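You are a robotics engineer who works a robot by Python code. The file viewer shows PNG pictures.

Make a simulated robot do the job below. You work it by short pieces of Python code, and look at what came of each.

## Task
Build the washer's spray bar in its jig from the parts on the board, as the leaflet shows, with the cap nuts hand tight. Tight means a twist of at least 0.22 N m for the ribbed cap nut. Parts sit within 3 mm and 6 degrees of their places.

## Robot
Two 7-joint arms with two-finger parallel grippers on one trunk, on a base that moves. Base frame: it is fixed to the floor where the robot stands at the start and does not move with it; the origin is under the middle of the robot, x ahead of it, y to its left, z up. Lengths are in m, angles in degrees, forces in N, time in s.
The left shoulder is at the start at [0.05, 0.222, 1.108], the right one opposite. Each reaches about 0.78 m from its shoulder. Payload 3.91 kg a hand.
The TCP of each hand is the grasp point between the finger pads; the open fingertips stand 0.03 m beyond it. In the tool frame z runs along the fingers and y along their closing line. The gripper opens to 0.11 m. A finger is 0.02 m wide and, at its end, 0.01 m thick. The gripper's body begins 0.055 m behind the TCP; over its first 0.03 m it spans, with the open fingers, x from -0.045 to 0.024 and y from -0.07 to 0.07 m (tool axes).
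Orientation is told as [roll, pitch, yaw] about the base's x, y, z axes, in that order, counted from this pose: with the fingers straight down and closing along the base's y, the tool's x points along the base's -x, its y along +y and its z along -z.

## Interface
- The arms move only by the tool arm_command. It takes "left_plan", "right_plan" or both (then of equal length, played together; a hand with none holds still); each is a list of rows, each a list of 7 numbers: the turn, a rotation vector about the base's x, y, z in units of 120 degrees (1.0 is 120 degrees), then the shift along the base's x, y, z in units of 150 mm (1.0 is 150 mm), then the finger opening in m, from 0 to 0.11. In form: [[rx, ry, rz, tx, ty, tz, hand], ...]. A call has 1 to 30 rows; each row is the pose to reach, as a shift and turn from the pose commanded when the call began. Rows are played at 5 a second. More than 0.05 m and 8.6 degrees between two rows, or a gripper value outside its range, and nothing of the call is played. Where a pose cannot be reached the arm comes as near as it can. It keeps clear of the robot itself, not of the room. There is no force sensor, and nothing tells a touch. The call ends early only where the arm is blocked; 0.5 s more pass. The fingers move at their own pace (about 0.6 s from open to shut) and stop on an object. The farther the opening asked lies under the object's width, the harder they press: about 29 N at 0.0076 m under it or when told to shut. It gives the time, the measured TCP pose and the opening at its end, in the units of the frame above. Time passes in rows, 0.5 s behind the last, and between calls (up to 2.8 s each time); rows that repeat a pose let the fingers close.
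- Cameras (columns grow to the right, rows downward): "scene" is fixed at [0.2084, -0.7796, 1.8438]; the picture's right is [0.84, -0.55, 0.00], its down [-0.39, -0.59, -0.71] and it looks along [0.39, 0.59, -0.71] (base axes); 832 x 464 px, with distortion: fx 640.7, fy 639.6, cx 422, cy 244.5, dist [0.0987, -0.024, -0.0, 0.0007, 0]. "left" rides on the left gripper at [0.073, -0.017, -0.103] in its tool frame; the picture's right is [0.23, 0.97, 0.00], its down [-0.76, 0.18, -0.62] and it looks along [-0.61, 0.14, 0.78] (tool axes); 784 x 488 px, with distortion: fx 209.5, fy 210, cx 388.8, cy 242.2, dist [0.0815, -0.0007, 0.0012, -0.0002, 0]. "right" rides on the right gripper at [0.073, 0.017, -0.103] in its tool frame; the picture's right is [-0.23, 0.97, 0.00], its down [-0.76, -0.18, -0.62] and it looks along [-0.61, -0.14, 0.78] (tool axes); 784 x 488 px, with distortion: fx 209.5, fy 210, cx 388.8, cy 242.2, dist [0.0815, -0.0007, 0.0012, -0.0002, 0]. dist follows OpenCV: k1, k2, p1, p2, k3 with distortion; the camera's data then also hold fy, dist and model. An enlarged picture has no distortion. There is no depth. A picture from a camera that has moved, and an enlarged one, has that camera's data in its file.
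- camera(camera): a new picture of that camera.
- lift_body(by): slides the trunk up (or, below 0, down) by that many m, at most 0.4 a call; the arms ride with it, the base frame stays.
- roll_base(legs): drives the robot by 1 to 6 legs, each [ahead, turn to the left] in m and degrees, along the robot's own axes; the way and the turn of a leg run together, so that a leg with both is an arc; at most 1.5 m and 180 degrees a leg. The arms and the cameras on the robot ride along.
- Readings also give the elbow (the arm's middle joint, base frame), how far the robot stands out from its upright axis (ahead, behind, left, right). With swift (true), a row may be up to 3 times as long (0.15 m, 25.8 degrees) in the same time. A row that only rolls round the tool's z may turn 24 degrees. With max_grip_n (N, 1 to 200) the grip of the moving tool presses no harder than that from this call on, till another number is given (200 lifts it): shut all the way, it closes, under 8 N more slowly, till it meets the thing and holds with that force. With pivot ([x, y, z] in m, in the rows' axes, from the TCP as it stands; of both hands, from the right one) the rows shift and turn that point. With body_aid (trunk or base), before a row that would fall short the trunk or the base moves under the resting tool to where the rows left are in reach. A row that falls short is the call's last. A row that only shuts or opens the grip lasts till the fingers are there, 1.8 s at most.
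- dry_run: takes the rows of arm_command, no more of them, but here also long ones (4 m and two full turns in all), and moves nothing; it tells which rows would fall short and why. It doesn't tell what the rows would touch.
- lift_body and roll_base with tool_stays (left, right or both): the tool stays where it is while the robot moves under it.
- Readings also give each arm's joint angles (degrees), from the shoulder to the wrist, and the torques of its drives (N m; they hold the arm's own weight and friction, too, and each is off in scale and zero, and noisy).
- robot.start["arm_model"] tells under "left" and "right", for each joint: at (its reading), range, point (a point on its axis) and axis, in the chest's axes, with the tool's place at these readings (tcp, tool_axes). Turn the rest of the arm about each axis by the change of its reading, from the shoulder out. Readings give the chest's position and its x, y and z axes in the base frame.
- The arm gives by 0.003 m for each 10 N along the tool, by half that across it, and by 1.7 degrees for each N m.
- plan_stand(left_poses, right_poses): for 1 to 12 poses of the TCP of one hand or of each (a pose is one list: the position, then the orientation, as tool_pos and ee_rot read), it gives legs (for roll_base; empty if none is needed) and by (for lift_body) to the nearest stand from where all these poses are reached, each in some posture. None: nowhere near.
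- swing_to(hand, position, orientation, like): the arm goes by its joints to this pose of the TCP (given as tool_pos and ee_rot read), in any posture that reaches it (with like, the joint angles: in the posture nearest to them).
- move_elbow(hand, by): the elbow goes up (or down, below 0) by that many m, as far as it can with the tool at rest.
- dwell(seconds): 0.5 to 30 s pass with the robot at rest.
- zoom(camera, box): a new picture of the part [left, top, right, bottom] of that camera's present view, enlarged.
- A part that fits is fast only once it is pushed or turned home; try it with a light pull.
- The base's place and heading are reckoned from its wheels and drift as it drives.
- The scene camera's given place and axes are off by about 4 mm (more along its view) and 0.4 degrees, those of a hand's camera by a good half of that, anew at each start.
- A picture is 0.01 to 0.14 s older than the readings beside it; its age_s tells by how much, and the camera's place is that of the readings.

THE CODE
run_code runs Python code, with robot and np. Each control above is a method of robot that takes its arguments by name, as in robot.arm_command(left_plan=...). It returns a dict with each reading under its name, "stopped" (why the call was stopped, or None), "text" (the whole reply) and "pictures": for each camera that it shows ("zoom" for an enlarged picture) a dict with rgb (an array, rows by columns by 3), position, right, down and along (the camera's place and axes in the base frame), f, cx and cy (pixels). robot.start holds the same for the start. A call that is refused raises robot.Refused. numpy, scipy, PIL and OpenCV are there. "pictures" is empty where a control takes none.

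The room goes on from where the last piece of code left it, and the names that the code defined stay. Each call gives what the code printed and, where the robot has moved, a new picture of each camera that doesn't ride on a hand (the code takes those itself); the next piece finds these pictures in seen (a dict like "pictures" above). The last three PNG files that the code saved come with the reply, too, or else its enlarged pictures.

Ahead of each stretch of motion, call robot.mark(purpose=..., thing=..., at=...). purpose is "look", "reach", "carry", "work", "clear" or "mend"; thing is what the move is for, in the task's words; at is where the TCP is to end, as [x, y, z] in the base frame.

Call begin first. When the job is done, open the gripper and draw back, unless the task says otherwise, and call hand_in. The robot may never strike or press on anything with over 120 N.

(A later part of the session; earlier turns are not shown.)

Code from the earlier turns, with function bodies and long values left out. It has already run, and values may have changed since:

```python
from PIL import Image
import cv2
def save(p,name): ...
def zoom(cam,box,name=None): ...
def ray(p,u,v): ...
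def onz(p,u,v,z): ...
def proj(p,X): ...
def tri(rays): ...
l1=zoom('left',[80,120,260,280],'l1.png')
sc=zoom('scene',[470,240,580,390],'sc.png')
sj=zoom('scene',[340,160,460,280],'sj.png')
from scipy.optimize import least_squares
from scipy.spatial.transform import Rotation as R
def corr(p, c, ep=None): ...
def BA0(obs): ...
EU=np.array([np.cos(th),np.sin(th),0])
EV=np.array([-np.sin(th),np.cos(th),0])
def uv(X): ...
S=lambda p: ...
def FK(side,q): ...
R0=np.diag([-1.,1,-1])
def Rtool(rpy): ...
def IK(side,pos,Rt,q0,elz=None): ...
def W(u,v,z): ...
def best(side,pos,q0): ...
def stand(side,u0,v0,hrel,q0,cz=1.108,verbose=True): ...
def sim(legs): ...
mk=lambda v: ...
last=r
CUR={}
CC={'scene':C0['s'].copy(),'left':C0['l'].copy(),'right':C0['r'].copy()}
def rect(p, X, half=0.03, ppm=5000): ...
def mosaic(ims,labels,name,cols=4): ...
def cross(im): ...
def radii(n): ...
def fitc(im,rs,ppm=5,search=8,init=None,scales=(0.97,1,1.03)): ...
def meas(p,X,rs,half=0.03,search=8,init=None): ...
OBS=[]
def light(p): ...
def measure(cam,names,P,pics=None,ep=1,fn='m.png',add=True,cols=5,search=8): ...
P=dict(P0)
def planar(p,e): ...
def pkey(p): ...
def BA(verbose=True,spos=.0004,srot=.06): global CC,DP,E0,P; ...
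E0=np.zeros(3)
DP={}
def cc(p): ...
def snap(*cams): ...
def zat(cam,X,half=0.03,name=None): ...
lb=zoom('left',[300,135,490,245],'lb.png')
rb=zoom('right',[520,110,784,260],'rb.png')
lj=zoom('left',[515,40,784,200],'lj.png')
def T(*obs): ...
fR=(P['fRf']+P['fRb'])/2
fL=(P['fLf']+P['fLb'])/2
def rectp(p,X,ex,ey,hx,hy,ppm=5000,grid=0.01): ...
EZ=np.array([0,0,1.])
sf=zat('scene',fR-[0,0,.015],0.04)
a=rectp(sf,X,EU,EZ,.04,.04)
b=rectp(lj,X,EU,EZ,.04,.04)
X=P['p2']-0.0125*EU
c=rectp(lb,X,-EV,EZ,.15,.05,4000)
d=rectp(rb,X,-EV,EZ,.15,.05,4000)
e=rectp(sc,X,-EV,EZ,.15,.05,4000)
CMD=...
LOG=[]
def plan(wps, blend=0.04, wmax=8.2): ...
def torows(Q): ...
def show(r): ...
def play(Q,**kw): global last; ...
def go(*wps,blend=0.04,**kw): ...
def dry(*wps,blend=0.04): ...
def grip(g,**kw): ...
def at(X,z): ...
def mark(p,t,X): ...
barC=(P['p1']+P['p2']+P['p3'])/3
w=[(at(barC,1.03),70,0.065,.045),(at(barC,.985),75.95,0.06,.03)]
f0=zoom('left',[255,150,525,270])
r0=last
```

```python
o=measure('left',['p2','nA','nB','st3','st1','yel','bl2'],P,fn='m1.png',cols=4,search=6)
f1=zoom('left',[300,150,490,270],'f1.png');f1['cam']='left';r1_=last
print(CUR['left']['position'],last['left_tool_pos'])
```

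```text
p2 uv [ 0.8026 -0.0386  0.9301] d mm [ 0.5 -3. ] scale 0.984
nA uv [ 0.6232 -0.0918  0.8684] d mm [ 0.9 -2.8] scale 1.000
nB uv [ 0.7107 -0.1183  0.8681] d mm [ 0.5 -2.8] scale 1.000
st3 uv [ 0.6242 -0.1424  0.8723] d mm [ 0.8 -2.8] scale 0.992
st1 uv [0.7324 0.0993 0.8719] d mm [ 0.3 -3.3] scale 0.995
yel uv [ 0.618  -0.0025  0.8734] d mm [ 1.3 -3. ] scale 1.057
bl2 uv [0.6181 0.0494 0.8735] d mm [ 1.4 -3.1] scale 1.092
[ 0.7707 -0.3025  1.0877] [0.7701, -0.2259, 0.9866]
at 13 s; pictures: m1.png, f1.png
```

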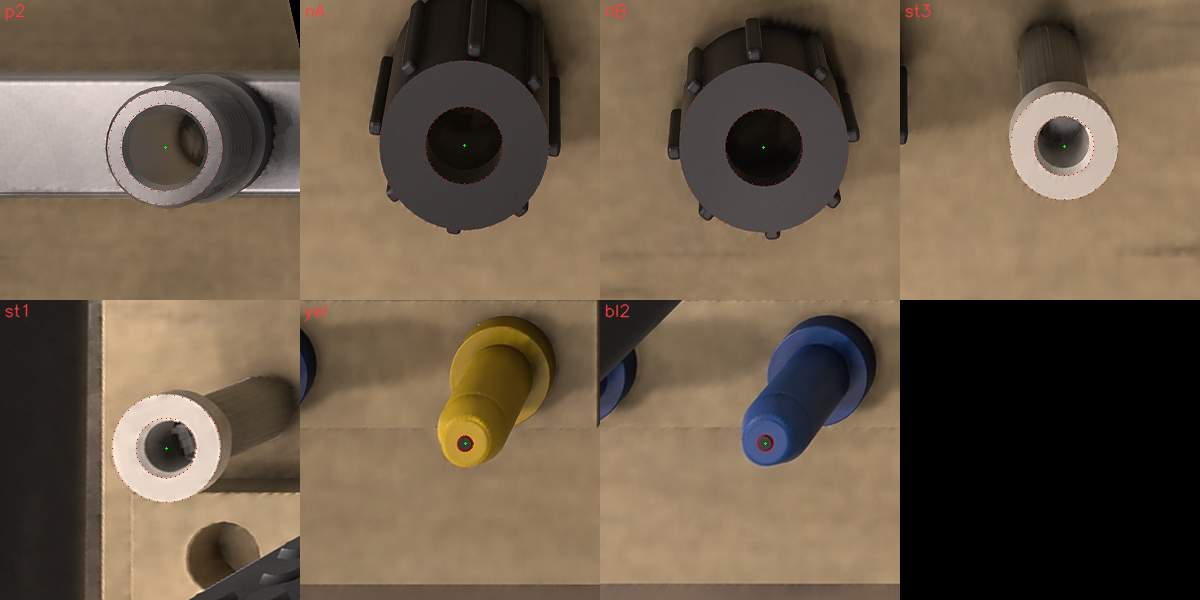

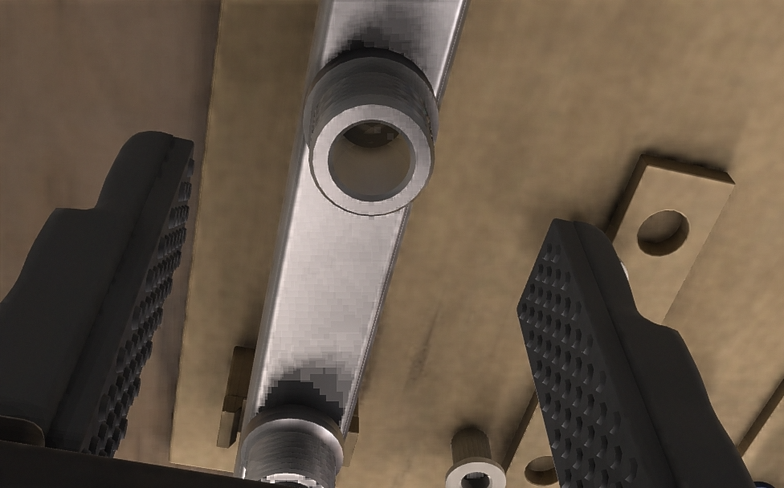

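```python
BA(['p1','p2','p3','sock','st1','nA','yel'])
def tool(r): return np.array(r['left_tool_pos'],float),Rtool(r['left_ee_rot'])
def onplane(p,u,v,X0,n):
    o,d=ray(cc(p),u,v);return o+d*((X0-o)@n)/(d@n)
tp,Rt=tool(r1_);wd=r1_['left_grip_width']
for n,(u,v),s in [('+y near',(554.5,219),1),('+y far',(517,313),1),('-y near',(194,141),-1)]:
    print(n,Rt.T@(onplane(f1,u,v,tp+Rt[:,1]*s*wd/2,Rt[:,1])-tp)*1000)
tp0,Rt0=tool(r0)
a=rectp(f1,tp+Rt[:,1]*wd/2+Rt[:,2]*.02,Rt[:,0],-Rt[:,2],.02,.02,10000)
b=rectp(f1,tp-Rt[:,1]*wd/2+Rt[:,2]*.02,Rt[:,0],-Rt[:,2],.02,.02,10000)
c=rectp(f0,tp0+Rt0[:,1]*.055+Rt0[:,2]*.02,Rt0[:,0],-Rt0[:,2],.02,.02,10000)
d=rectp(f0,tp0-Rt0[:,1]*.055+Rt0[:,2]*.02,Rt0[:,0],-Rt0[:,2],.02,.02,10000)
Image.fromarray(np.hstack([a,b,c,d])).save('a.png')
snap('scene','right')
sg=zat('scene',tp-[0,0,.03],0.06,'b.png')
```

```text
scene [-0.59  3.48 -3.41] [-0.323 -0.262  0.228] sd [2.84 2.56 3.76] [0.11 0.13 0.16]
left [-0.61  0.63 -0.24] [0.012 0.135 0.161] sd [0.65 1.19 1.4 ] [0.11 0.11 0.12]
right [-0.7   1.68  1.33] [-0.145 -0.189 -0.052] sd [1.42 1.5  1.56] [0.12 0.13 0.13]
E0 [-0.0032  0.003   0.001 ]
left 1 n 13 rms 0.05 max 0.09 bl1 (array([-0.1, -0.2, -0. ]), array([ 0.04, -0.03,  0.01]))
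right 1 n 8 rms 0.06 max 0.12 st1 (array([0.1, 0.2, 0. ]), array([-0.03,  0.01,  0.01]))
scene 0 n 17 rms 0.21 max 0.61 bc_fl 
left 0 n 14 rms 0.69 max 1.46 bc_fl (array([0.1, 0.1, 0.1]), array([-0.02,  0.03,  0.  ]))
right 0 n 10 rms 0.39 max 0.57 bl1 (array([-0.1, -0.1,  0. ]), array([ 0.02, -0.02, -0.02]))
left 1 n 7 rms 0.05 max 0.08 bl2 (array([-0. ,  0.1, -0.1]), array([-0.01,  0.01, -0.01]))
p1 uv [0.804  0.0641 0.9291] sd [0.8 0.6 2.2]
p2 uv [ 0.8035 -0.0369  0.9297] sd [0.5 0.5 2. ]
p3 uv [ 0.8033 -0.137   0.9294] sd [0.6 0.7 2.1]
sock uv [0.6717 0.3158 0.8729] sd [1.  1.4 2.5]
st1 uv [0.7333 0.1013 0.8715] sd [0.6 0.7 2.2]
nA uv [ 0.6233 -0.0902  0.8677] sd [0.7 0.6 2.1]
yel uv [ 0.6179 -0.0004  0.8724] sd [0.7 0.6 2.1]
+y near [ 9.0859 29.95   35.0502]
+y far [-11.2693  29.95    34.5532]
-y near [ 27.5883 -29.95    -3.855 ]
at 13 s; pictures: a.png, b.png
```

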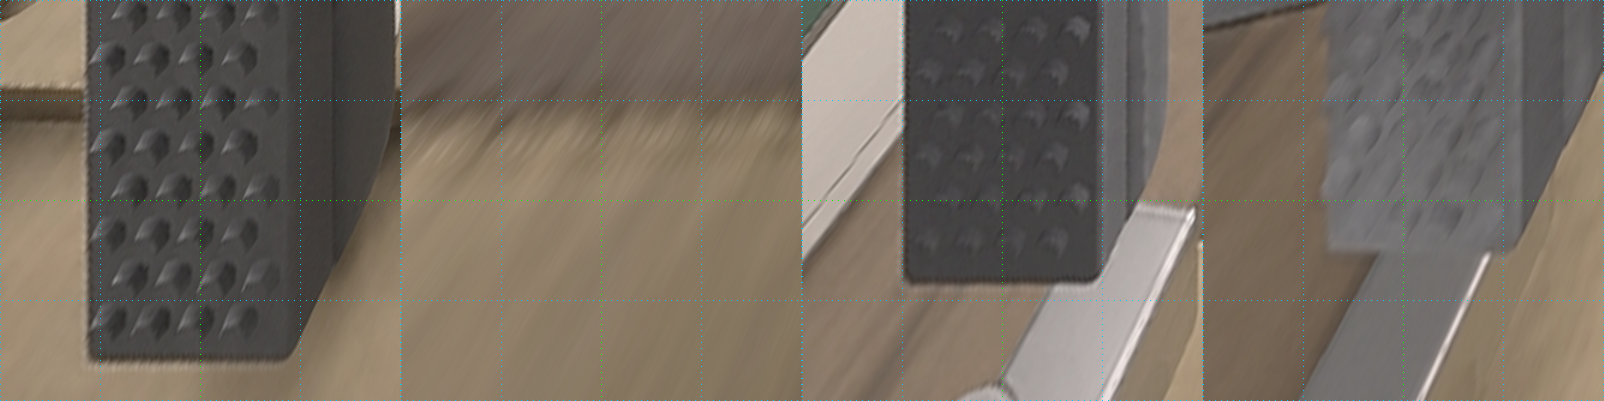

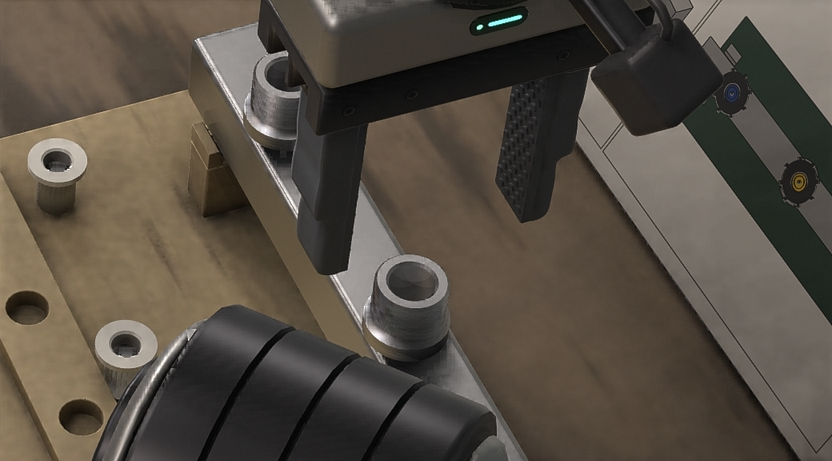

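```python
r=robot.camera(camera='left');print(r['text']);print({k:v for k,v in r.items() if k not in('pictures','text')});print(light(r['pictures']['left']))
print(last['text']);print({k:light(v) for k,v in last['pictures'].items()})
def camintool(p,r):
    tp,Rt=tool(r);return Rt.T@(p['position']-tp),Rt.T@np.stack([p['right'],p['down'],p['along']],1)
print(camintool(l1,robot.start));print(camintool(f0,r0));print(camintool(f1,r1_))
```

```text
taken
{'stopped': None, 'taken': ''}
{'position': array([ 0.7707, -0.3025,  1.0877]), 'right': array([-0.9998,  0.021 ,  0.003 ]), 'down': array([0.0183, 0.7815, 0.6236]), 'along': array([ 0.0108,  0.6235, -0.7817]), 'f': 209.5, 'cx': 388.8, 'cy': 242.2, 'fy': 210.0, 'dist': array([ 0.0815, -0.0007,  0.0012, -0.0002,  0.    ]), 'model': 'radial', 'age_s': 0.024}
t: 12.7
left_tool_pos: [0.7701, -0.2259, 0.9866]
left_ee_rot: [0.0, -0.1, 75.7]
left_grip_width: 0.0599
left_joint angles: [104.8, 24.3, -101.4, 71.6, -75.5, 89.5, -39.8]
left_joint torques: [20.25, -0.09, 4.49, -2.35, 0.12, -0.02, 0.07]
left_elbow: [0.6304, 0.0228, 1.1755]
right_tool_pos: [0.4679, -0.5035, 1.1427]
right_ee_rot: [0.0, 0.0, -18.7]
right_grip_width: 0.11
right_joint angles: [-16.4, 134.8, 44.9, 111.2, 137.0, -90.9, 46.2]
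right_joint torques: [7.27, 4.34, 2.7, -3.02, -0.06, 0.08, -0.1]
right_elbow: [0.2066, -0.6226, 1.3129]
left joints allow a turn about the tool's z of: [130.0, -220.0]
trunk travel left (down, up): [-0.35, 0.132]
robot x, y, heading: [0.2201, -0.1841, -18.6]
stands out: [0.593, 0.293, 0.396, 0.497]
chest position: [0.2219, -0.1821, 1.1062]
chest axes: [[0.9479, -0.3186, 0.0], [0.3186, 0.9479, 0.0], [0.0, 0.0, 1.0]]
{}
(array([ 0.0725, -0.0199, -0.1032]), array([[ 0.2259, -0.7624, -0.6063],
       [ 0.9742,  0.1774,  0.1398],
       [ 0.001 , -0.6223,  0.7829]]))
(array([ 0.0719, -0.0165, -0.1031]), array([[ 0.2256, -0.7607, -0.6087],
       [ 0.9743,  0.1763,  0.1408],
       [ 0.0002, -0.6248,  0.7808]]))
(array([ 0.0739, -0.0195, -0.1012]), array([[ 0.2266, -0.7629, -0.6055],
       [ 0.974 ,  0.1753,  0.1435],
       [-0.0034, -0.6223,  0.7828]]))
at 13 s; pictures: none, as the robot has not moved
```

```python
az=np.radians(13.06);ti=np.radians(38.6)
MR=np.stack([[np.sin(az),np.cos(az),0],[-np.cos(ti)*np.cos(az),np.cos(ti)*np.sin(az),-np.sin(ti)],[-np.sin(ti)*np.cos(az),np.sin(ti)*np.sin(az),np.cos(ti)]],1)
MP=np.array([.075*np.cos(az),-.075*np.sin(az),-.103])
def ptool(p):
    q=corr(p,DP.get(pkey(p),np.zeros(6)));A=np.stack([q['right'],q['down'],q['along']],1);Rt=A@MR.T
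    return q['position']-Rt@MP,Rt
def rpy(Rt): return R.from_matrix(Rt@R0.T).as_euler('xyz',degrees=True)
ims=[]
for p,wd in((f0,.11),(f1,.06)):
    tp,Rt=ptool(p);print(tp,rpy(Rt))
    for s in(1,-1): ims.append(rectp(p,tp+Rt[:,1]*s*(wd/2+.0012)+Rt[:,2]*.02,Rt[:,0],-Rt[:,2],.02,.02,10000))
Image.fromarray(np.hstack(ims)).save('a.png')
```

```text
[ 0.6773 -0.2234  1.1295] [ -0.0203  -0.0314 -18.5487]
[ 0.772  -0.2275  0.9848] [ 0.1689  0.0462 75.7456]
at 13 s; pictures: a.png
```

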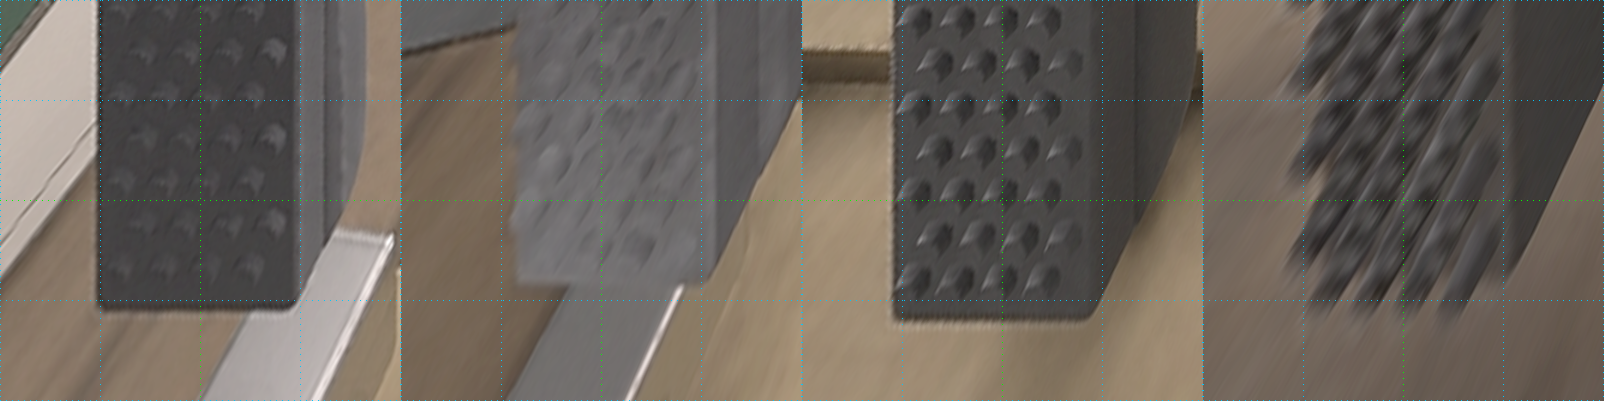

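```python
FO=[]
for p,wd,s,x,z,xt in [(f0,.11,1,-10.3,31.1,-9.75),(f0,.11,1,9.6,31.1,9.75),(f0,.11,-1,-8.4,28.4,-9.75),(f1,.06,1,-11.0,32.1,-9.75),(f1,.06,1,8.8,32.1,9.75)]:
    tp,Rt=ptool(p);X=tp+Rt@[x/1000,s*(wd/2+.0012),z/1000];q=cc(p)
    d=(X-q['position'])@np.stack([q['right'],q['down'],q['along']],1);FO.append((d/np.linalg.norm(d),np.array([xt/1000,s*(wd/2+.0008),.030])))
def fres(c):
    A=MR@R.from_rotvec(c[3:]).as_matrix();pos=MP+MR@c[:3];out=[]
    for d,X in FO:
        e=(X-pos)@A;out+=list((e/np.linalg.norm(e)-d)*0.16/0.0002)
    return np.array(out)
def BA(verbose=True,spos=.001,srot=.1):
    global P,CC,E0,DP
    cnt={}
    for o in OBS: cnt.setdefault(o[0],set()).add(pkey(o[1]))
    names=[n for n in cnt if len(cnt[n])>1]; ob=[o for o in OBS if o[0] in names]
    keys=sorted({pkey(o[1]) for o in ob if o[1]['cam']!='scene'})
    cams=['scene','left','right'];ni=21+6*len(keys)
    sig=np.r_[[.004,.004,.008],[np.radians(.4)]*3,([.0023]*3+[np.radians(.23)]*3)*2,.01,.01,.02,([spos]*3+[np.radians(srot)]*3)*len(keys)]
    grp={}
    for o in ob: grp.setdefault((pkey(o[1]),o[3]),[]).append(o)
    G=[]
    for (k,ep),l in grp.items():
        p=l[0][1];xy=[]
        for n,q,px,_ in l:
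            o_,d=ray(q,*px); A=np.stack([q['right'],q['down'],q['along']],1); xy.append(np.linalg.solve(A,d))
        xy=np.array(xy);xy/=np.linalg.norm(xy,axis=1)[:,None]
        w=np.array([min(q['f'],1300 if q['cam']!='scene' else 3000)/(0.6 if ep or q['cam']=='scene' else 1.2) for _,q,_,_ in l])
        A=np.stack([p['right'],p['down'],p['along']],1).astype(float);U,_,Vt=np.linalg.svd(A)
        G.append((p,ep,cams.index(p['cam']),keys.index(k) if k in keys else None,np.array([names.index(o[0]) for o in l]),xy,w,l,U@Vt))
    c0=np.array([.65,-.1,0])
    def res(x):
        X=x[ni:].reshape(-1,3);out=[];Rz=cv2.Rodrigues(np.array([0,0,x[20]]))[0]
        for p,ep,ci,ki,idx,xy,w,l,A in G:
            c=x[6*ci:6*ci+6].copy()
            if ki is not None: c=c+x[21+6*ki:27+6*ki]
            pos=p['position']+A@c[:3];B=A@cv2.Rodrigues(c[3:].copy())[0]
            if ep==0: pos=Rz@(pos-c0)+c0+[x[18],x[19],0];B=Rz@B
            D=(X[idx]-pos)@B;dist=np.linalg.norm(D,axis=1)
            out.append((D/dist[:,None]-xy,w,dist))
        return out
    f=lambda x:np.concatenate([x[:ni]/sig,fres(x[6:12])]+[(e*w[:,None]).ravel() for e,w,d in res(x)])
    x0=np.r_[CC['scene'],CC['left'],CC['right'],E0,np.concatenate([DP.get(k,np.zeros(6)) for k in keys]),np.array([P[n] for n in names]).ravel()]
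    s=least_squares(f,x0,x_scale=0.001,loss='soft_l1',f_scale=2.0,max_nfev=25)
    x=s.x;cov=np.linalg.inv(s.jac.T@s.jac);sd=np.sqrt(np.diag(cov))
    for i,n in enumerate(names): P[n]=x[ni+3*i:ni+3*i+3]
    E0=x[18:21];CC={c:x[6*i:6*i+6] for i,c in enumerate(cams)};DP={k:x[21+6*i:27+6*i] for i,k in enumerate(keys)}
    if verbose:
        c='left';i=1;print(c,np.round(CC[c][:3]*1000,2),np.round(np.degrees(CC[c][3:]),3),'sd',np.round(sd[6*i:6*i+3]*1000,2),np.round(np.degrees(sd[6*i+3:6*i+6]),2),'finger res mm',np.round(np.abs(fres(x[6:12])).max()*.2,2))
        for (e,w,d),g in list(zip(res(x),G))[-6:]:
            m=np.linalg.norm(e,axis=1)*d*1000;k=g[3]
            print(g[0]['cam'],g[1],'n',len(m),'rms %.2f max %.2f %s'%(np.sqrt((m**2).mean()),m.max(),g[7][m.argmax()][0]), '' if k is None else (np.round(x[21+6*k:24+6*k]*1000,1),np.round(np.degrees(x[24+6*k:27+6*k]),2)))
        for i,n in enumerate(names):
            if verbose is True or n in verbose: print(n,'uv',uv(P[n]),'sd',np.round(sd[ni+3*i:ni+3*i+3]*1000,1))
BA(['p1','p2','p3','sock','st1','nA','yel','tc','bc_fl'])
def where(p=None):
    p=p or CUR['left'];tp,Rt=ptool(p);print('tool (map)',uv(tp),rpy(Rt),'minus cmd mm',np.round(uv(tp-CMD['pos'])*1000,1),'cmd yaw',CMD['yaw']);return tp,Rt
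tp,Rt=where()
print('p2 in tool',Rt.T@(P['p2']-tp)*1000,'bar yaw',np.degrees(np.arctan2(-(P['p1']-P['p3'])[0],(P['p1']-P['p3'])[1])))
```

```text
left [-0.09  0.85  0.8 ] [0.049 0.132 0.093] sd [0.34 0.34 0.35] [0.12 0.11 0.09] finger res mm 0.17
left 1 n 13 rms 0.04 max 0.07 bl1 (array([-0. , -0.5, -0.3]), array([ 0.06, -0.02,  0.02]))
right 1 n 8 rms 0.05 max 0.09 st1 (array([0.1, 0.3, 0.1]), array([-0.03, -0.01,  0.01]))
scene 0 n 17 rms 0.17 max 0.44 bc_fl 
left 0 n 14 rms 0.71 max 1.50 bc_fl (array([ 0.2, -0. ,  0.2]), array([-0.02,  0.03,  0.03]))
right 0 n 10 rms 0.40 max 0.66 bl1 (array([-0.1, -0.1,  0.2]), array([ 0.  , -0.02, -0.03]))
left 1 n 7 rms 0.04 max 0.05 bl2 (array([-0.3,  0.3, -0.4]), array([-0.02,  0.01, -0.01]))
p1 uv [0.8035 0.0643 0.929 ] sd [1.1 1.  1.4]
p2 uv [ 0.8032 -0.0364  0.9295] sd [0.9 0.8 1.3]
p3 uv [ 0.8032 -0.1363  0.9292] sd [0.9 0.8 1.3]
sock uv [0.6713 0.3156 0.8726] sd [1.2 2.  2. ]
st1 uv [0.733  0.1015 0.8713] sd [0.9 1.1 1.6]
nA uv [ 0.6233 -0.0898  0.8674] sd [0.9 0.8 1.5]
yel uv [ 0.6178 -0.0001  0.8721] sd [0.9 0.9 1.5]
bc_fl uv [0.5632 0.1392 0.8471] sd [1.4 1.7 2.3]
tc uv [ 0.5369 -0.2426  0.8389] sd [2.1 2.5 3.7]
tool (map) [ 0.8043 -0.0354  0.9851] [ 0.171   0.0441 75.7506] minus cmd mm [ 2.  -0.1  0.1] cmd yaw 75.95
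p2 in tool [ 1.0015  0.9157 55.659 ] bar yaw -13.995796406397575
at 13 s; pictures: none, as the robot has not moved
```

```python
OFF=tp-CMD['pos']   # map minus command
g=at(P['p2'],.912)-OFF
go((g,76.1,0.046,.03))
grip(0.018)
snap('left','right','scene');save(CUR['left'],'left.png')
a=zoom('left',[290,130,500,270],'a.png');a['cam']='left'
b=zat('scene',at(P['p2'],.9),0.07,'b.png')
```

```text
t 14.3 uv [ 0.8027 -0.0374  0.912 ] err mm [ 1.5 -1.1  0.1] rot [0.0, 0.0, 75.9] grip 0.0465 
  q [97.6, 24.5, -103.9, 73.7, -80.3, 81.8, -37.9] tq [19.22, 0.4, 4.78, -1.81, 0.11, -0.04, 0.07] chest z 1.1062  
t 14.9 uv [ 0.8028 -0.0373  0.9121] err mm [ 1.6 -1.   0.2] rot [0.1, 0.0, 75.9] grip 0.0296 
  q [97.6, 24.5, -103.9, 73.5, -80.2, 81.9, -37.9] tq [19.45, -0.12, 4.74, -1.93, 0.1, 0.04, -0.05] chest z 1.1063
at 15 s; pictures: scene, left.png, a.png, b.png
```

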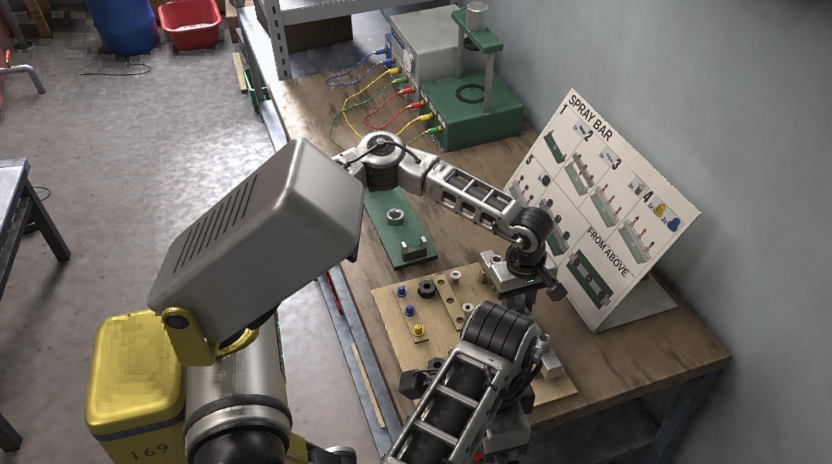

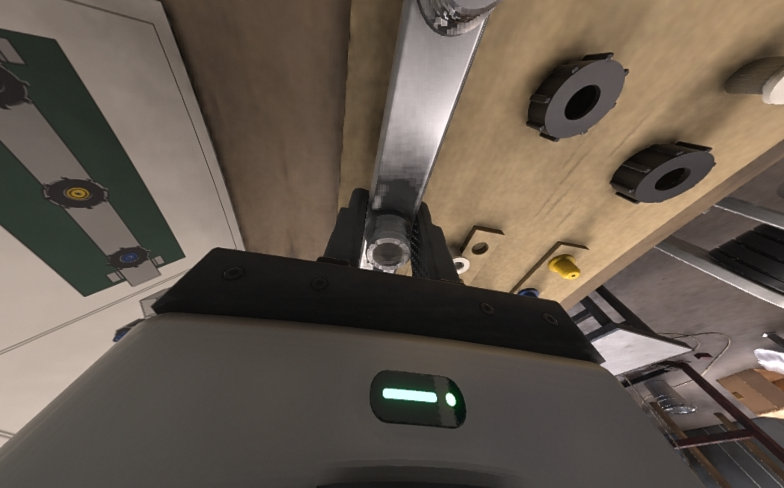

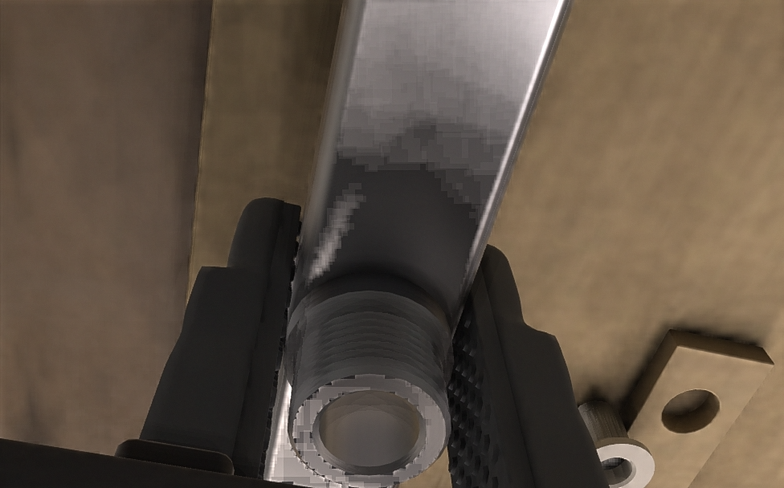

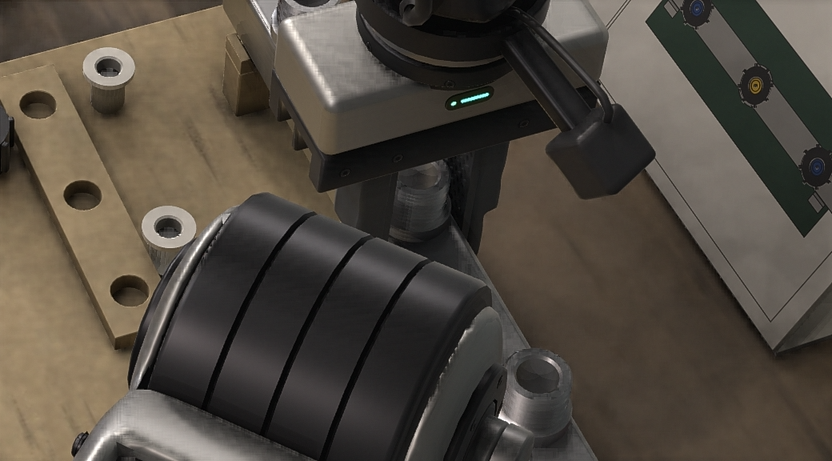

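```python
o=measure('left',['nA','nB','yel'],P,fn='m1.png',search=4)
BA(['p2']);tp,Rt=where();OFF=tp-CMD['pos']
z=zat('left',P['p2'],0.02);Y,px,s,im=meas(z,P['p2'],radii('p'),search=3);Image.fromarray(im).save('a.png')
hold=Rt.T@(Y-tp);print('p2 in tool',hold*1000,s)
hov=at(P['sock'],.912+.045)-OFF
w=[(at(CMD['pos'],.995),76.1,0.018,.035),(at(hov,.995),77.8,0.018,.045),(hov,77.8,0.018,.03)]
dry(*w,blend=.04)
```

```text
nA uv [ 0.6242 -0.0899  0.8674] d mm [ 0.9 -0.2] scale 0.996
nB uv [ 0.7117 -0.1163  0.8674] d mm [0.4 0.1] scale 0.998
yel uv [ 0.6183 -0.0004  0.8721] d mm [ 0.4 -0.3] scale 1.092
left [-0.11  0.87  0.81] [0.057 0.139 0.099] sd [0.33 0.33 0.34] [0.12 0.11 0.09] finger res mm 0.17
right 1 n 8 rms 0.05 max 0.09 st1 (array([0.1, 0.3, 0.1]), array([-0.03, -0.  ,  0.01]))
scene 0 n 17 rms 0.17 max 0.44 bc_fl 
left 0 n 14 rms 0.71 max 1.49 bc_fl (array([ 0.2, -0. ,  0.2]), array([-0.02,  0.03,  0.03]))
right 0 n 10 rms 0.39 max 0.66 bl1 (array([-0.1, -0.1,  0.2]), array([ 0.  , -0.02, -0.03]))
left 1 n 7 rms 0.04 max 0.07 yel (array([-0.3,  0.2, -0.2]), array([-0.03,  0.02, -0.03]))
left 1 n 3 rms 0.05 max 0.08 nA (array([ 0. ,  0.1, -0.2]), array([ 0.02, -0.01,  0.03]))
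p2 uv [ 0.8032 -0.0363  0.9293] sd [0.7 0.7 1. ]
tool (map) [ 0.8031 -0.038   0.9102] [ 0.088  -0.0029 76.062 ] minus cmd mm [ 1.9 -1.7 -1.6] cmd yaw 76.1
p2 in tool [ -1.5753   0.2533 -19.0335] 0.9828993864637002
13 rows every row is in reach
at 15 s; pictures: scene, m1.png, a.png
```

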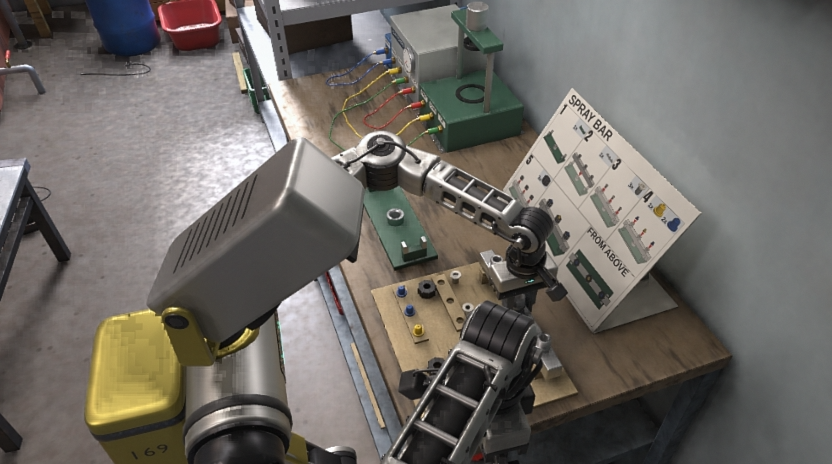

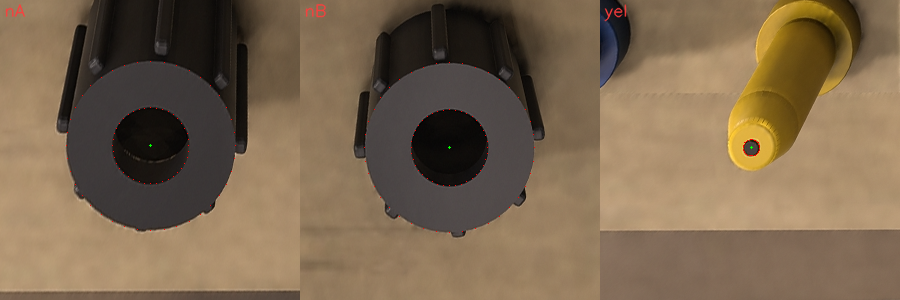

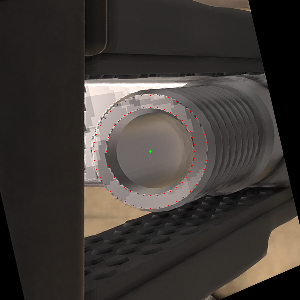

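```python
OFFm=np.array([0.0019*EU[0]-0.001*EV[0],0.0019*EU[1]-0.001*EV[1],0])
hov=at(P['sock'],.955)-0.0016*EV-OFFm
w=[(at(CMD['pos'],.995),76.1,0.018,.035),(at(hov,.995),77.8,0.018,.045),(hov,77.8,0.018,.03)]
mark('carry','spray bar',at(hov,.913))
go(*w,blend=.04)
snap('left','right','scene');save(CUR['left'],'left.png')
tp,Rt=where()
b=zat('scene',at(P['sock'],.9),0.15,'b.png')
```

```text
t 18.5 uv [0.6694 0.3157 0.9542] err mm [ 0.1  0.6 -0.8] rot [-0.1, -0.1, 77.5] grip 0.0299 
  q [107.8, 86.2, -102.3, 99.6, -88.1, 95.0, -70.6] tq [12.25, -3.92, 6.93, -1.03, 0.14, 0.09, 0.05] chest z 1.1099  
tool (map) [0.6705 0.3154 0.9533] [-0.1345 -0.0844 77.598 ] minus cmd mm [ 1.2  0.2 -1.7] cmd yaw 77.8
at 19 s; pictures: scene, left.png, b.png
```

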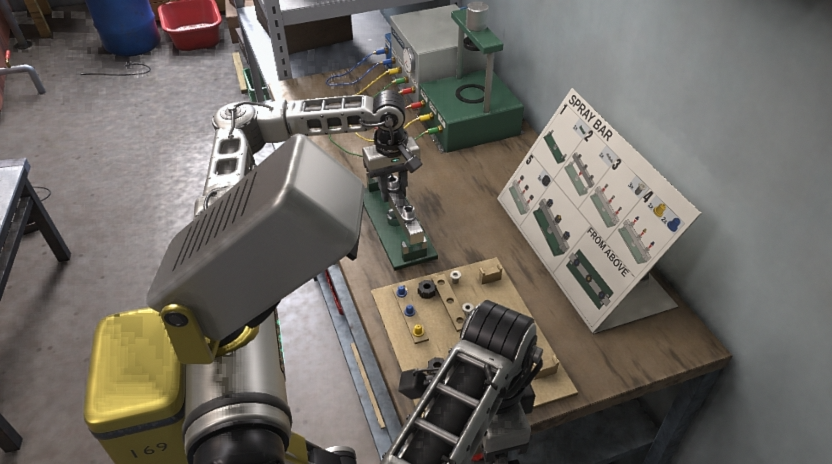

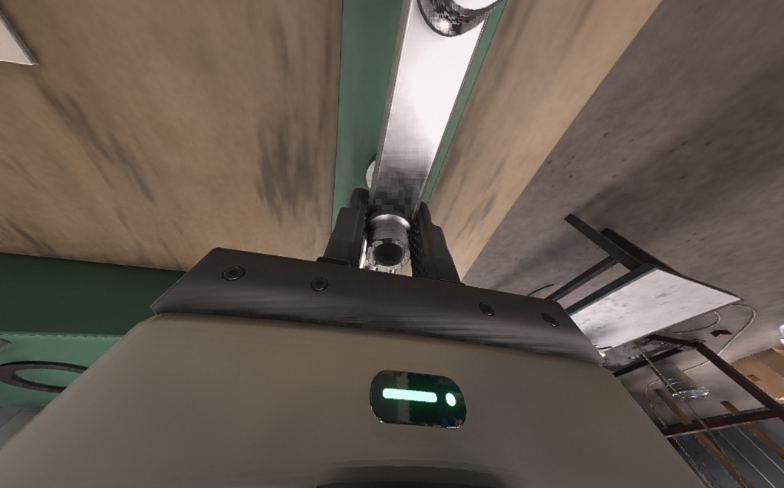

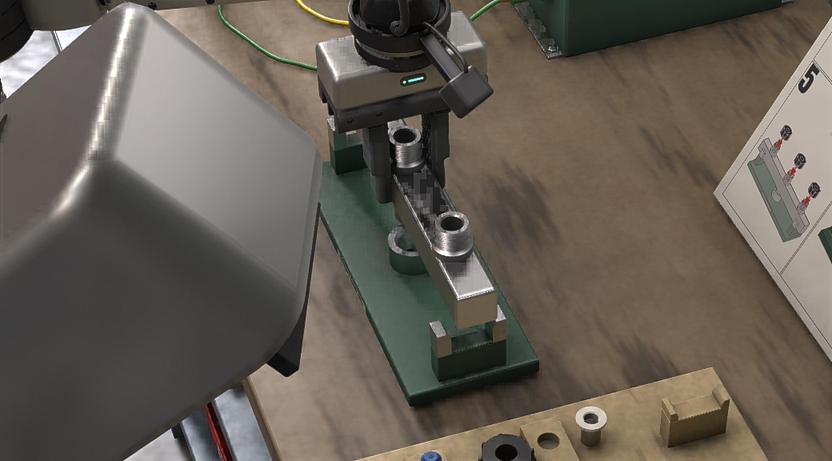

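```python
H={'p2':tp+Rt@hold,'p3':tp+Rt@(hold+[.1,0,0])}
ims=[];rays={}
for cam,n in [('left','p2'),('scene','p2'),('scene','p3')]:
    z=zat(cam,H[n],0.02);Y,px,s,im=meas(z,H[n],radii('p'),search=4);ims.append(im);print(cam,n,uv(H[n]),uv(Y),s);rays[cam,n]=ray(cc(z),*px)
X,e=tri([rays['left','p2'],rays['scene','p2']]);print('p2',uv(X),e,'socket',uv(P['sock']))
lf=zoom('left',[300,0,560,250]);lf['cam']='left'
# forks again with the refitted cameras
for n,a_,b_ in [('fRf',(251,216),(430,324)),('fRb',(189,322),(506,304)),('fLf',(744,288),(296,58)),('fLb',(646,382),(364,41))]:
    P[n]=T((lj,*a_),(sj,*b_))[0]
fR=(P['fRf']+P['fRb'])/2;fL=(P['fLf']+P['fLb'])/2;print(uv(fR),uv(fL),np.degrees(np.arctan2(-(fL-fR)[0],(fL-fR)[1])))
JY=np.arctan2(-(fL-fR)[0],(fL-fR)[1]);JV=np.array([-np.sin(JY),np.cos(JY),0]);JU=np.array([np.cos(JY),np.sin(JY),0])
mosaic(ims,['l p2','s p2','s p3'],'m1.png',3)
a=rectp(lf,at(P['sock'],.8515),-JV,JU,.15,.06,4000);b_=rectp(lj,at(P['sock'],.8515),-JV,JU,.15,.06,4000)
Image.fromarray(np.vstack([a,b_])).save('a.png')
Image.fromarray(rectp(lf,P['sock'],-JV,JU,.03,.03,8000)).save('c.png')
```

```text
left p2 [0.6701 0.3169 0.9723] [0.6702 0.317  0.9723] 0.9841726291374365
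scene p2 [0.6701 0.3169 0.9723] [0.6693 0.3173 0.9723] 0.9876083750326663
scene p3 [0.6728 0.217  0.9722] [0.6721 0.2176 0.9722] 0.9899938793718599
p2 [0.6698 0.3183 0.9711] [0.00025197057030156104, 0.00025197057030173614] socket [0.6712 0.3158 0.8724]
[0.6744 0.1943 0.8973] [0.6675 0.4363 0.8993] -12.248060312683238
at 19 s; pictures: m1.png, a.png, c.png
```

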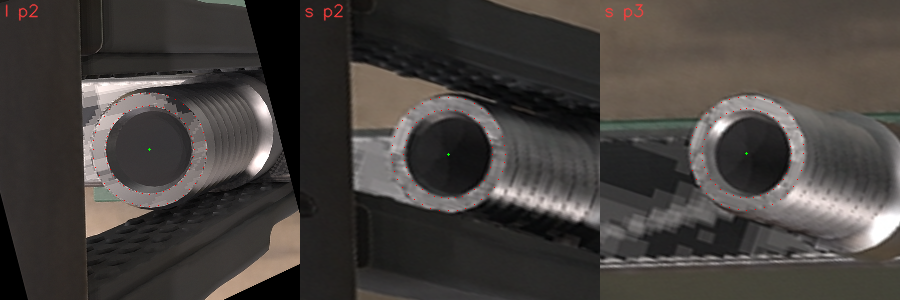

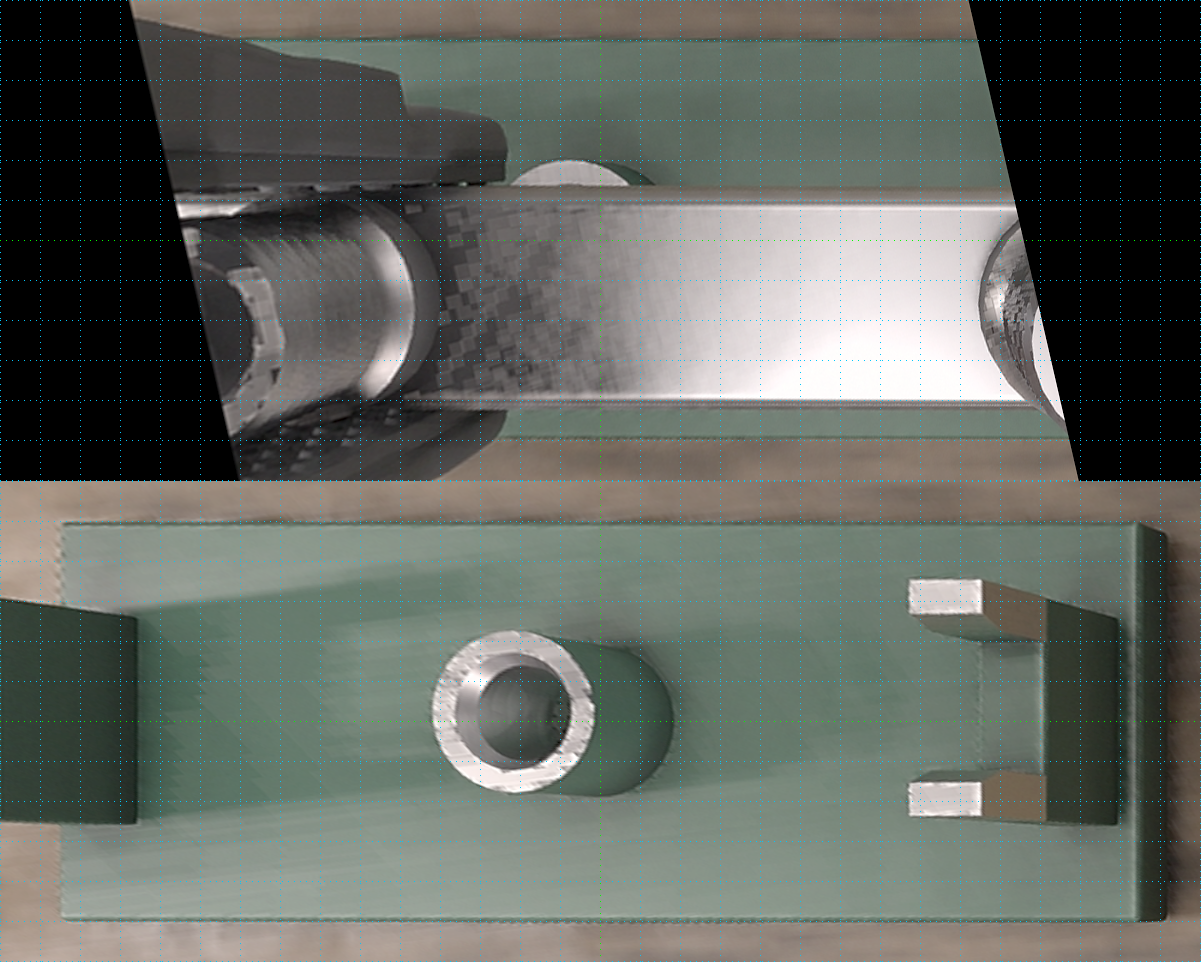

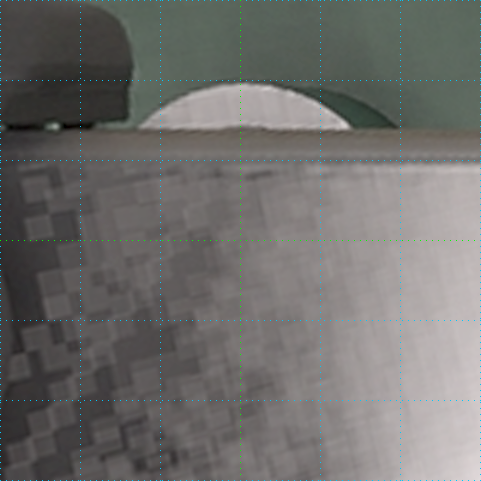

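```python
c=CMD['pos']+0.0015*EU-0.0015*EV
go((c-[0,0,.014],77.95,.018,.02),(c-[0,0,.0415],77.95,.018,.008),blend=.005)
snap('left','scene');tp,Rt=where()
H={'p2':tp+Rt@hold,'p3':tp+Rt@(hold+[.1,0,0])};ims=[]
for cam,n in [('left','p2'),('scene','p2'),('scene','p3')]:
    z=zat(cam,H[n],0.02);Y,px,s,im=meas(z,H[n],radii('p'),search=4);ims.append(im);print(cam,n,uv(H[n]),uv(Y),s)
mosaic(ims,['l p2','s p2','s p3'],'m1.png',3)
b=zat('scene',fR-[0,0,.01],0.04,'b.png')
```

```text
t 19.9 uv [0.6706 0.3146 0.9148] err mm [-0.2  0.9  1.3] rot [0.2, 0.0, 77.7] grip 0.0299 
  q [102.9, 85.8, -104.6, 99.4, -89.3, 88.3, -70.2] tq [9.96, -4.21, 6.08, -1.22, 0.03, -0.88, 0.22] chest z 1.1107  
tool (map) [0.6722 0.3136 0.9143] [ 0.1079  0.1165 77.7702] minus cmd mm [ 1.5 -0.1  0.8] cmd yaw 77.95
left p2 [0.672  0.3152 0.9333] [0.672  0.3152 0.9333] 0.980554510159989
scene p2 [0.672  0.3152 0.9333] [0.6715 0.315  0.9333] 0.9843511406738114
scene p3 [0.6749 0.2152 0.9335] [0.6742 0.2149 0.9335] 0.9890906114823383
at 20 s; pictures: scene, m1.png, b.png
```

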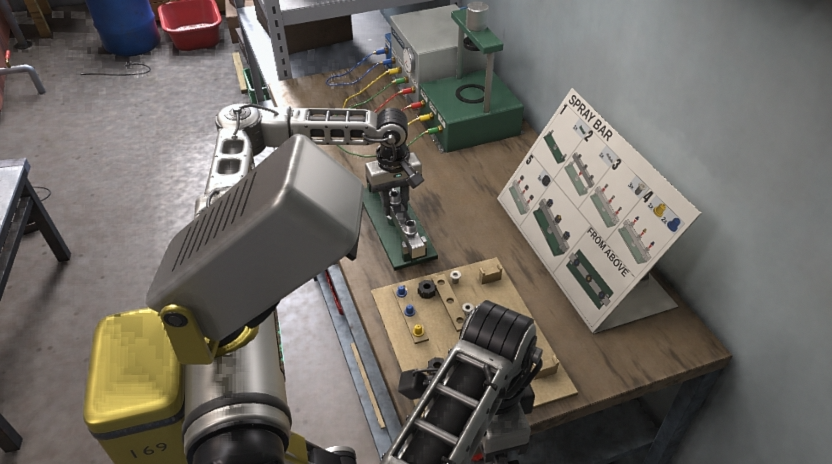

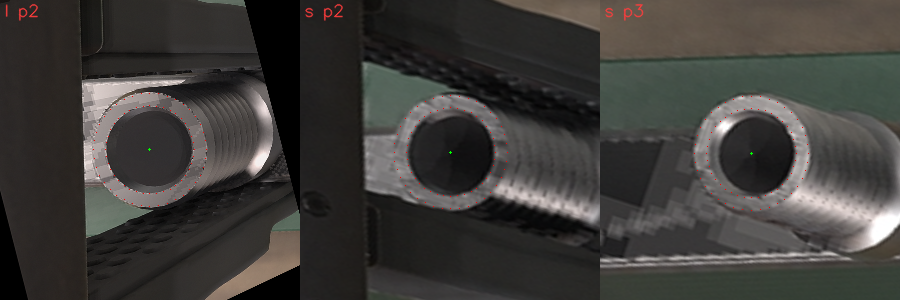

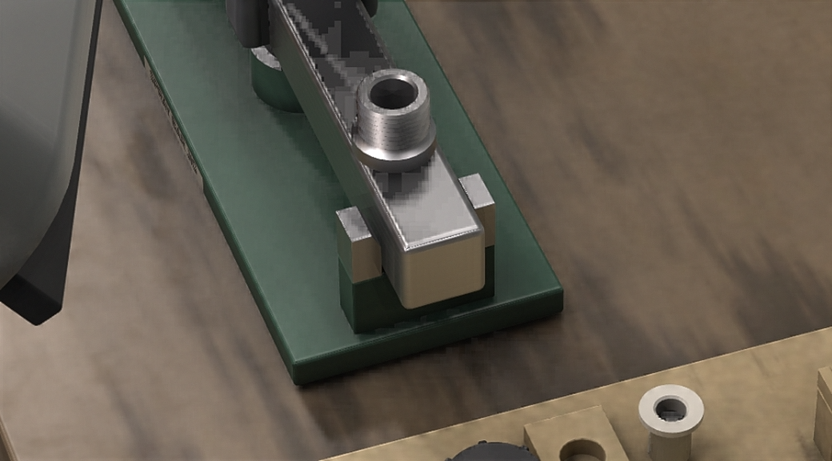

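```python
mark('work','spray bar',CMD['pos']-[0,0,.003])
z0=tp.copy()
go((CMD['pos']-[0,0,.003],77.95,.018,.008))
snap('left','scene');tp,Rt=where();print('moved mm',uv(tp-z0)*1000)
H={'p2':tp+Rt@hold,'p3':tp+Rt@(hold+[.1,0,0])};ims=[]
for cam,n in [('left','p2'),('scene','p2'),('scene','p3')]:
    z=zat(cam,H[n],0.02);Y,px,s,im=meas(z,at(H[n],.9333),radii('p'),search=4);ims.append(im);print(cam,n,uv(H[n]),uv(Y),s)
mosaic(ims,['l p2','s p2','s p3'],'m1.png',3)
```

```text
t 20.3 uv [0.6706 0.3146 0.9148] err mm [-0.2  0.9  4.3] rot [0.2, 0.0, 77.7] grip 0.0299 
  q [102.7, 85.7, -104.6, 99.3, -89.3, 88.2, -70.3] tq [7.78, -4.46, 4.67, -0.61, 0.09, -1.15, 0.26] chest z 1.1108  
tool (map) [0.6722 0.3136 0.9143] [ 0.0974  0.1187 77.7706] minus cmd mm [ 1.5 -0.1  3.8] cmd yaw 77.95
moved mm [ 0.0184 -0.0036 -0.006 ]
left p2 [0.672  0.3152 0.9333] [0.672  0.3152 0.9333] 0.9806841449352303
scene p2 [0.672  0.3152 0.9333] [0.6715 0.315  0.9333] 0.9831073466482251
scene p3 [0.6749 0.2152 0.9335] [0.6743 0.2152 0.9333] 0.9894760577950049
at 20 s; pictures: scene, m1.png
```

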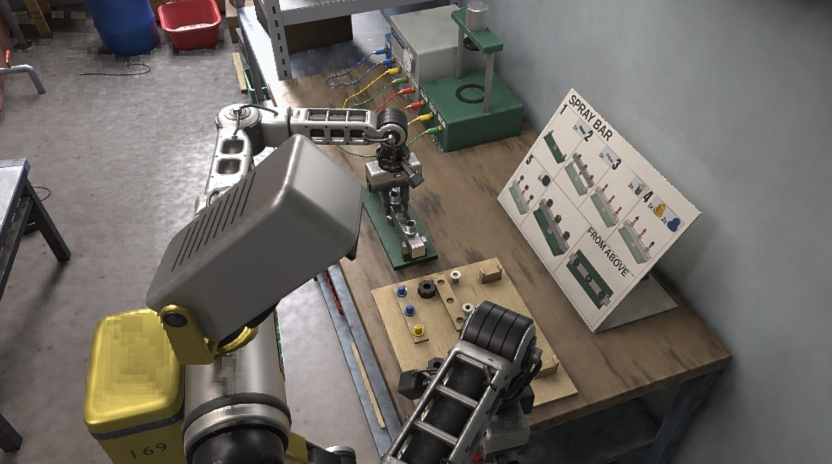

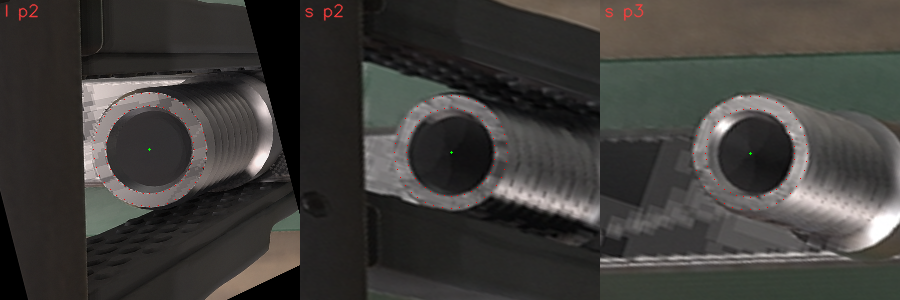

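```python
mark('clear','spray bar',at(CMD['pos'],.99))
play(np.array([np.r_[CMD['pos']+[0,0,.004],CMD['yaw'],.046]]))
assert last['left_grip_width']>.04
OFFm=0.0015*EU-0.0005*EV+np.array([0,0,-.001])
hv=at(P['st1'],P['st1'][2]+.045)-OFFm
mark('reach','strainer',at(hv,.895))
go((at(CMD['pos'],.995),77,.046,.04),(at(hv,.995),77,.04,.045),(hv,77,.038,.035),blend=.04)
snap('left','scene','right');save(CUR['left'],'left.png');tp,Rt=where()
b=zat('scene',at(P['sock'],.9),0.15,'b.png')
```

```text
t 21.7 uv [0.6704 0.315  0.914 ] err mm [-0.4  1.3 -0.5] rot [0.2, 0.0, 77.7] grip 0.0456 
  q [102.6, 85.9, -104.5, 99.5, -89.4, 88.2, -70.3] tq [8.62, -1.97, 5.38, -0.25, 0.07, -0.05, -0.02] chest z 1.1106  
t 24.1 uv [0.7309 0.1039 0.9167] err mm [-0.5  1.8 -0.4] rot [0.1, -0.3, 77.1] grip 0.0386 
  q [103.3, 54.2, -107.4, 100.8, -83.7, 82.4, -39.3] tq [14.55, -0.17, 4.64, -1.17, 0.05, -0.07, -0.03] chest z 1.1069  
tool (map) [0.7321 0.1029 0.9167] [ 0.0558 -0.2147 77.0707] minus cmd mm [ 0.7  0.8 -0.4] cmd yaw 77.0
at 24 s; pictures: scene, left.png, b.png
```

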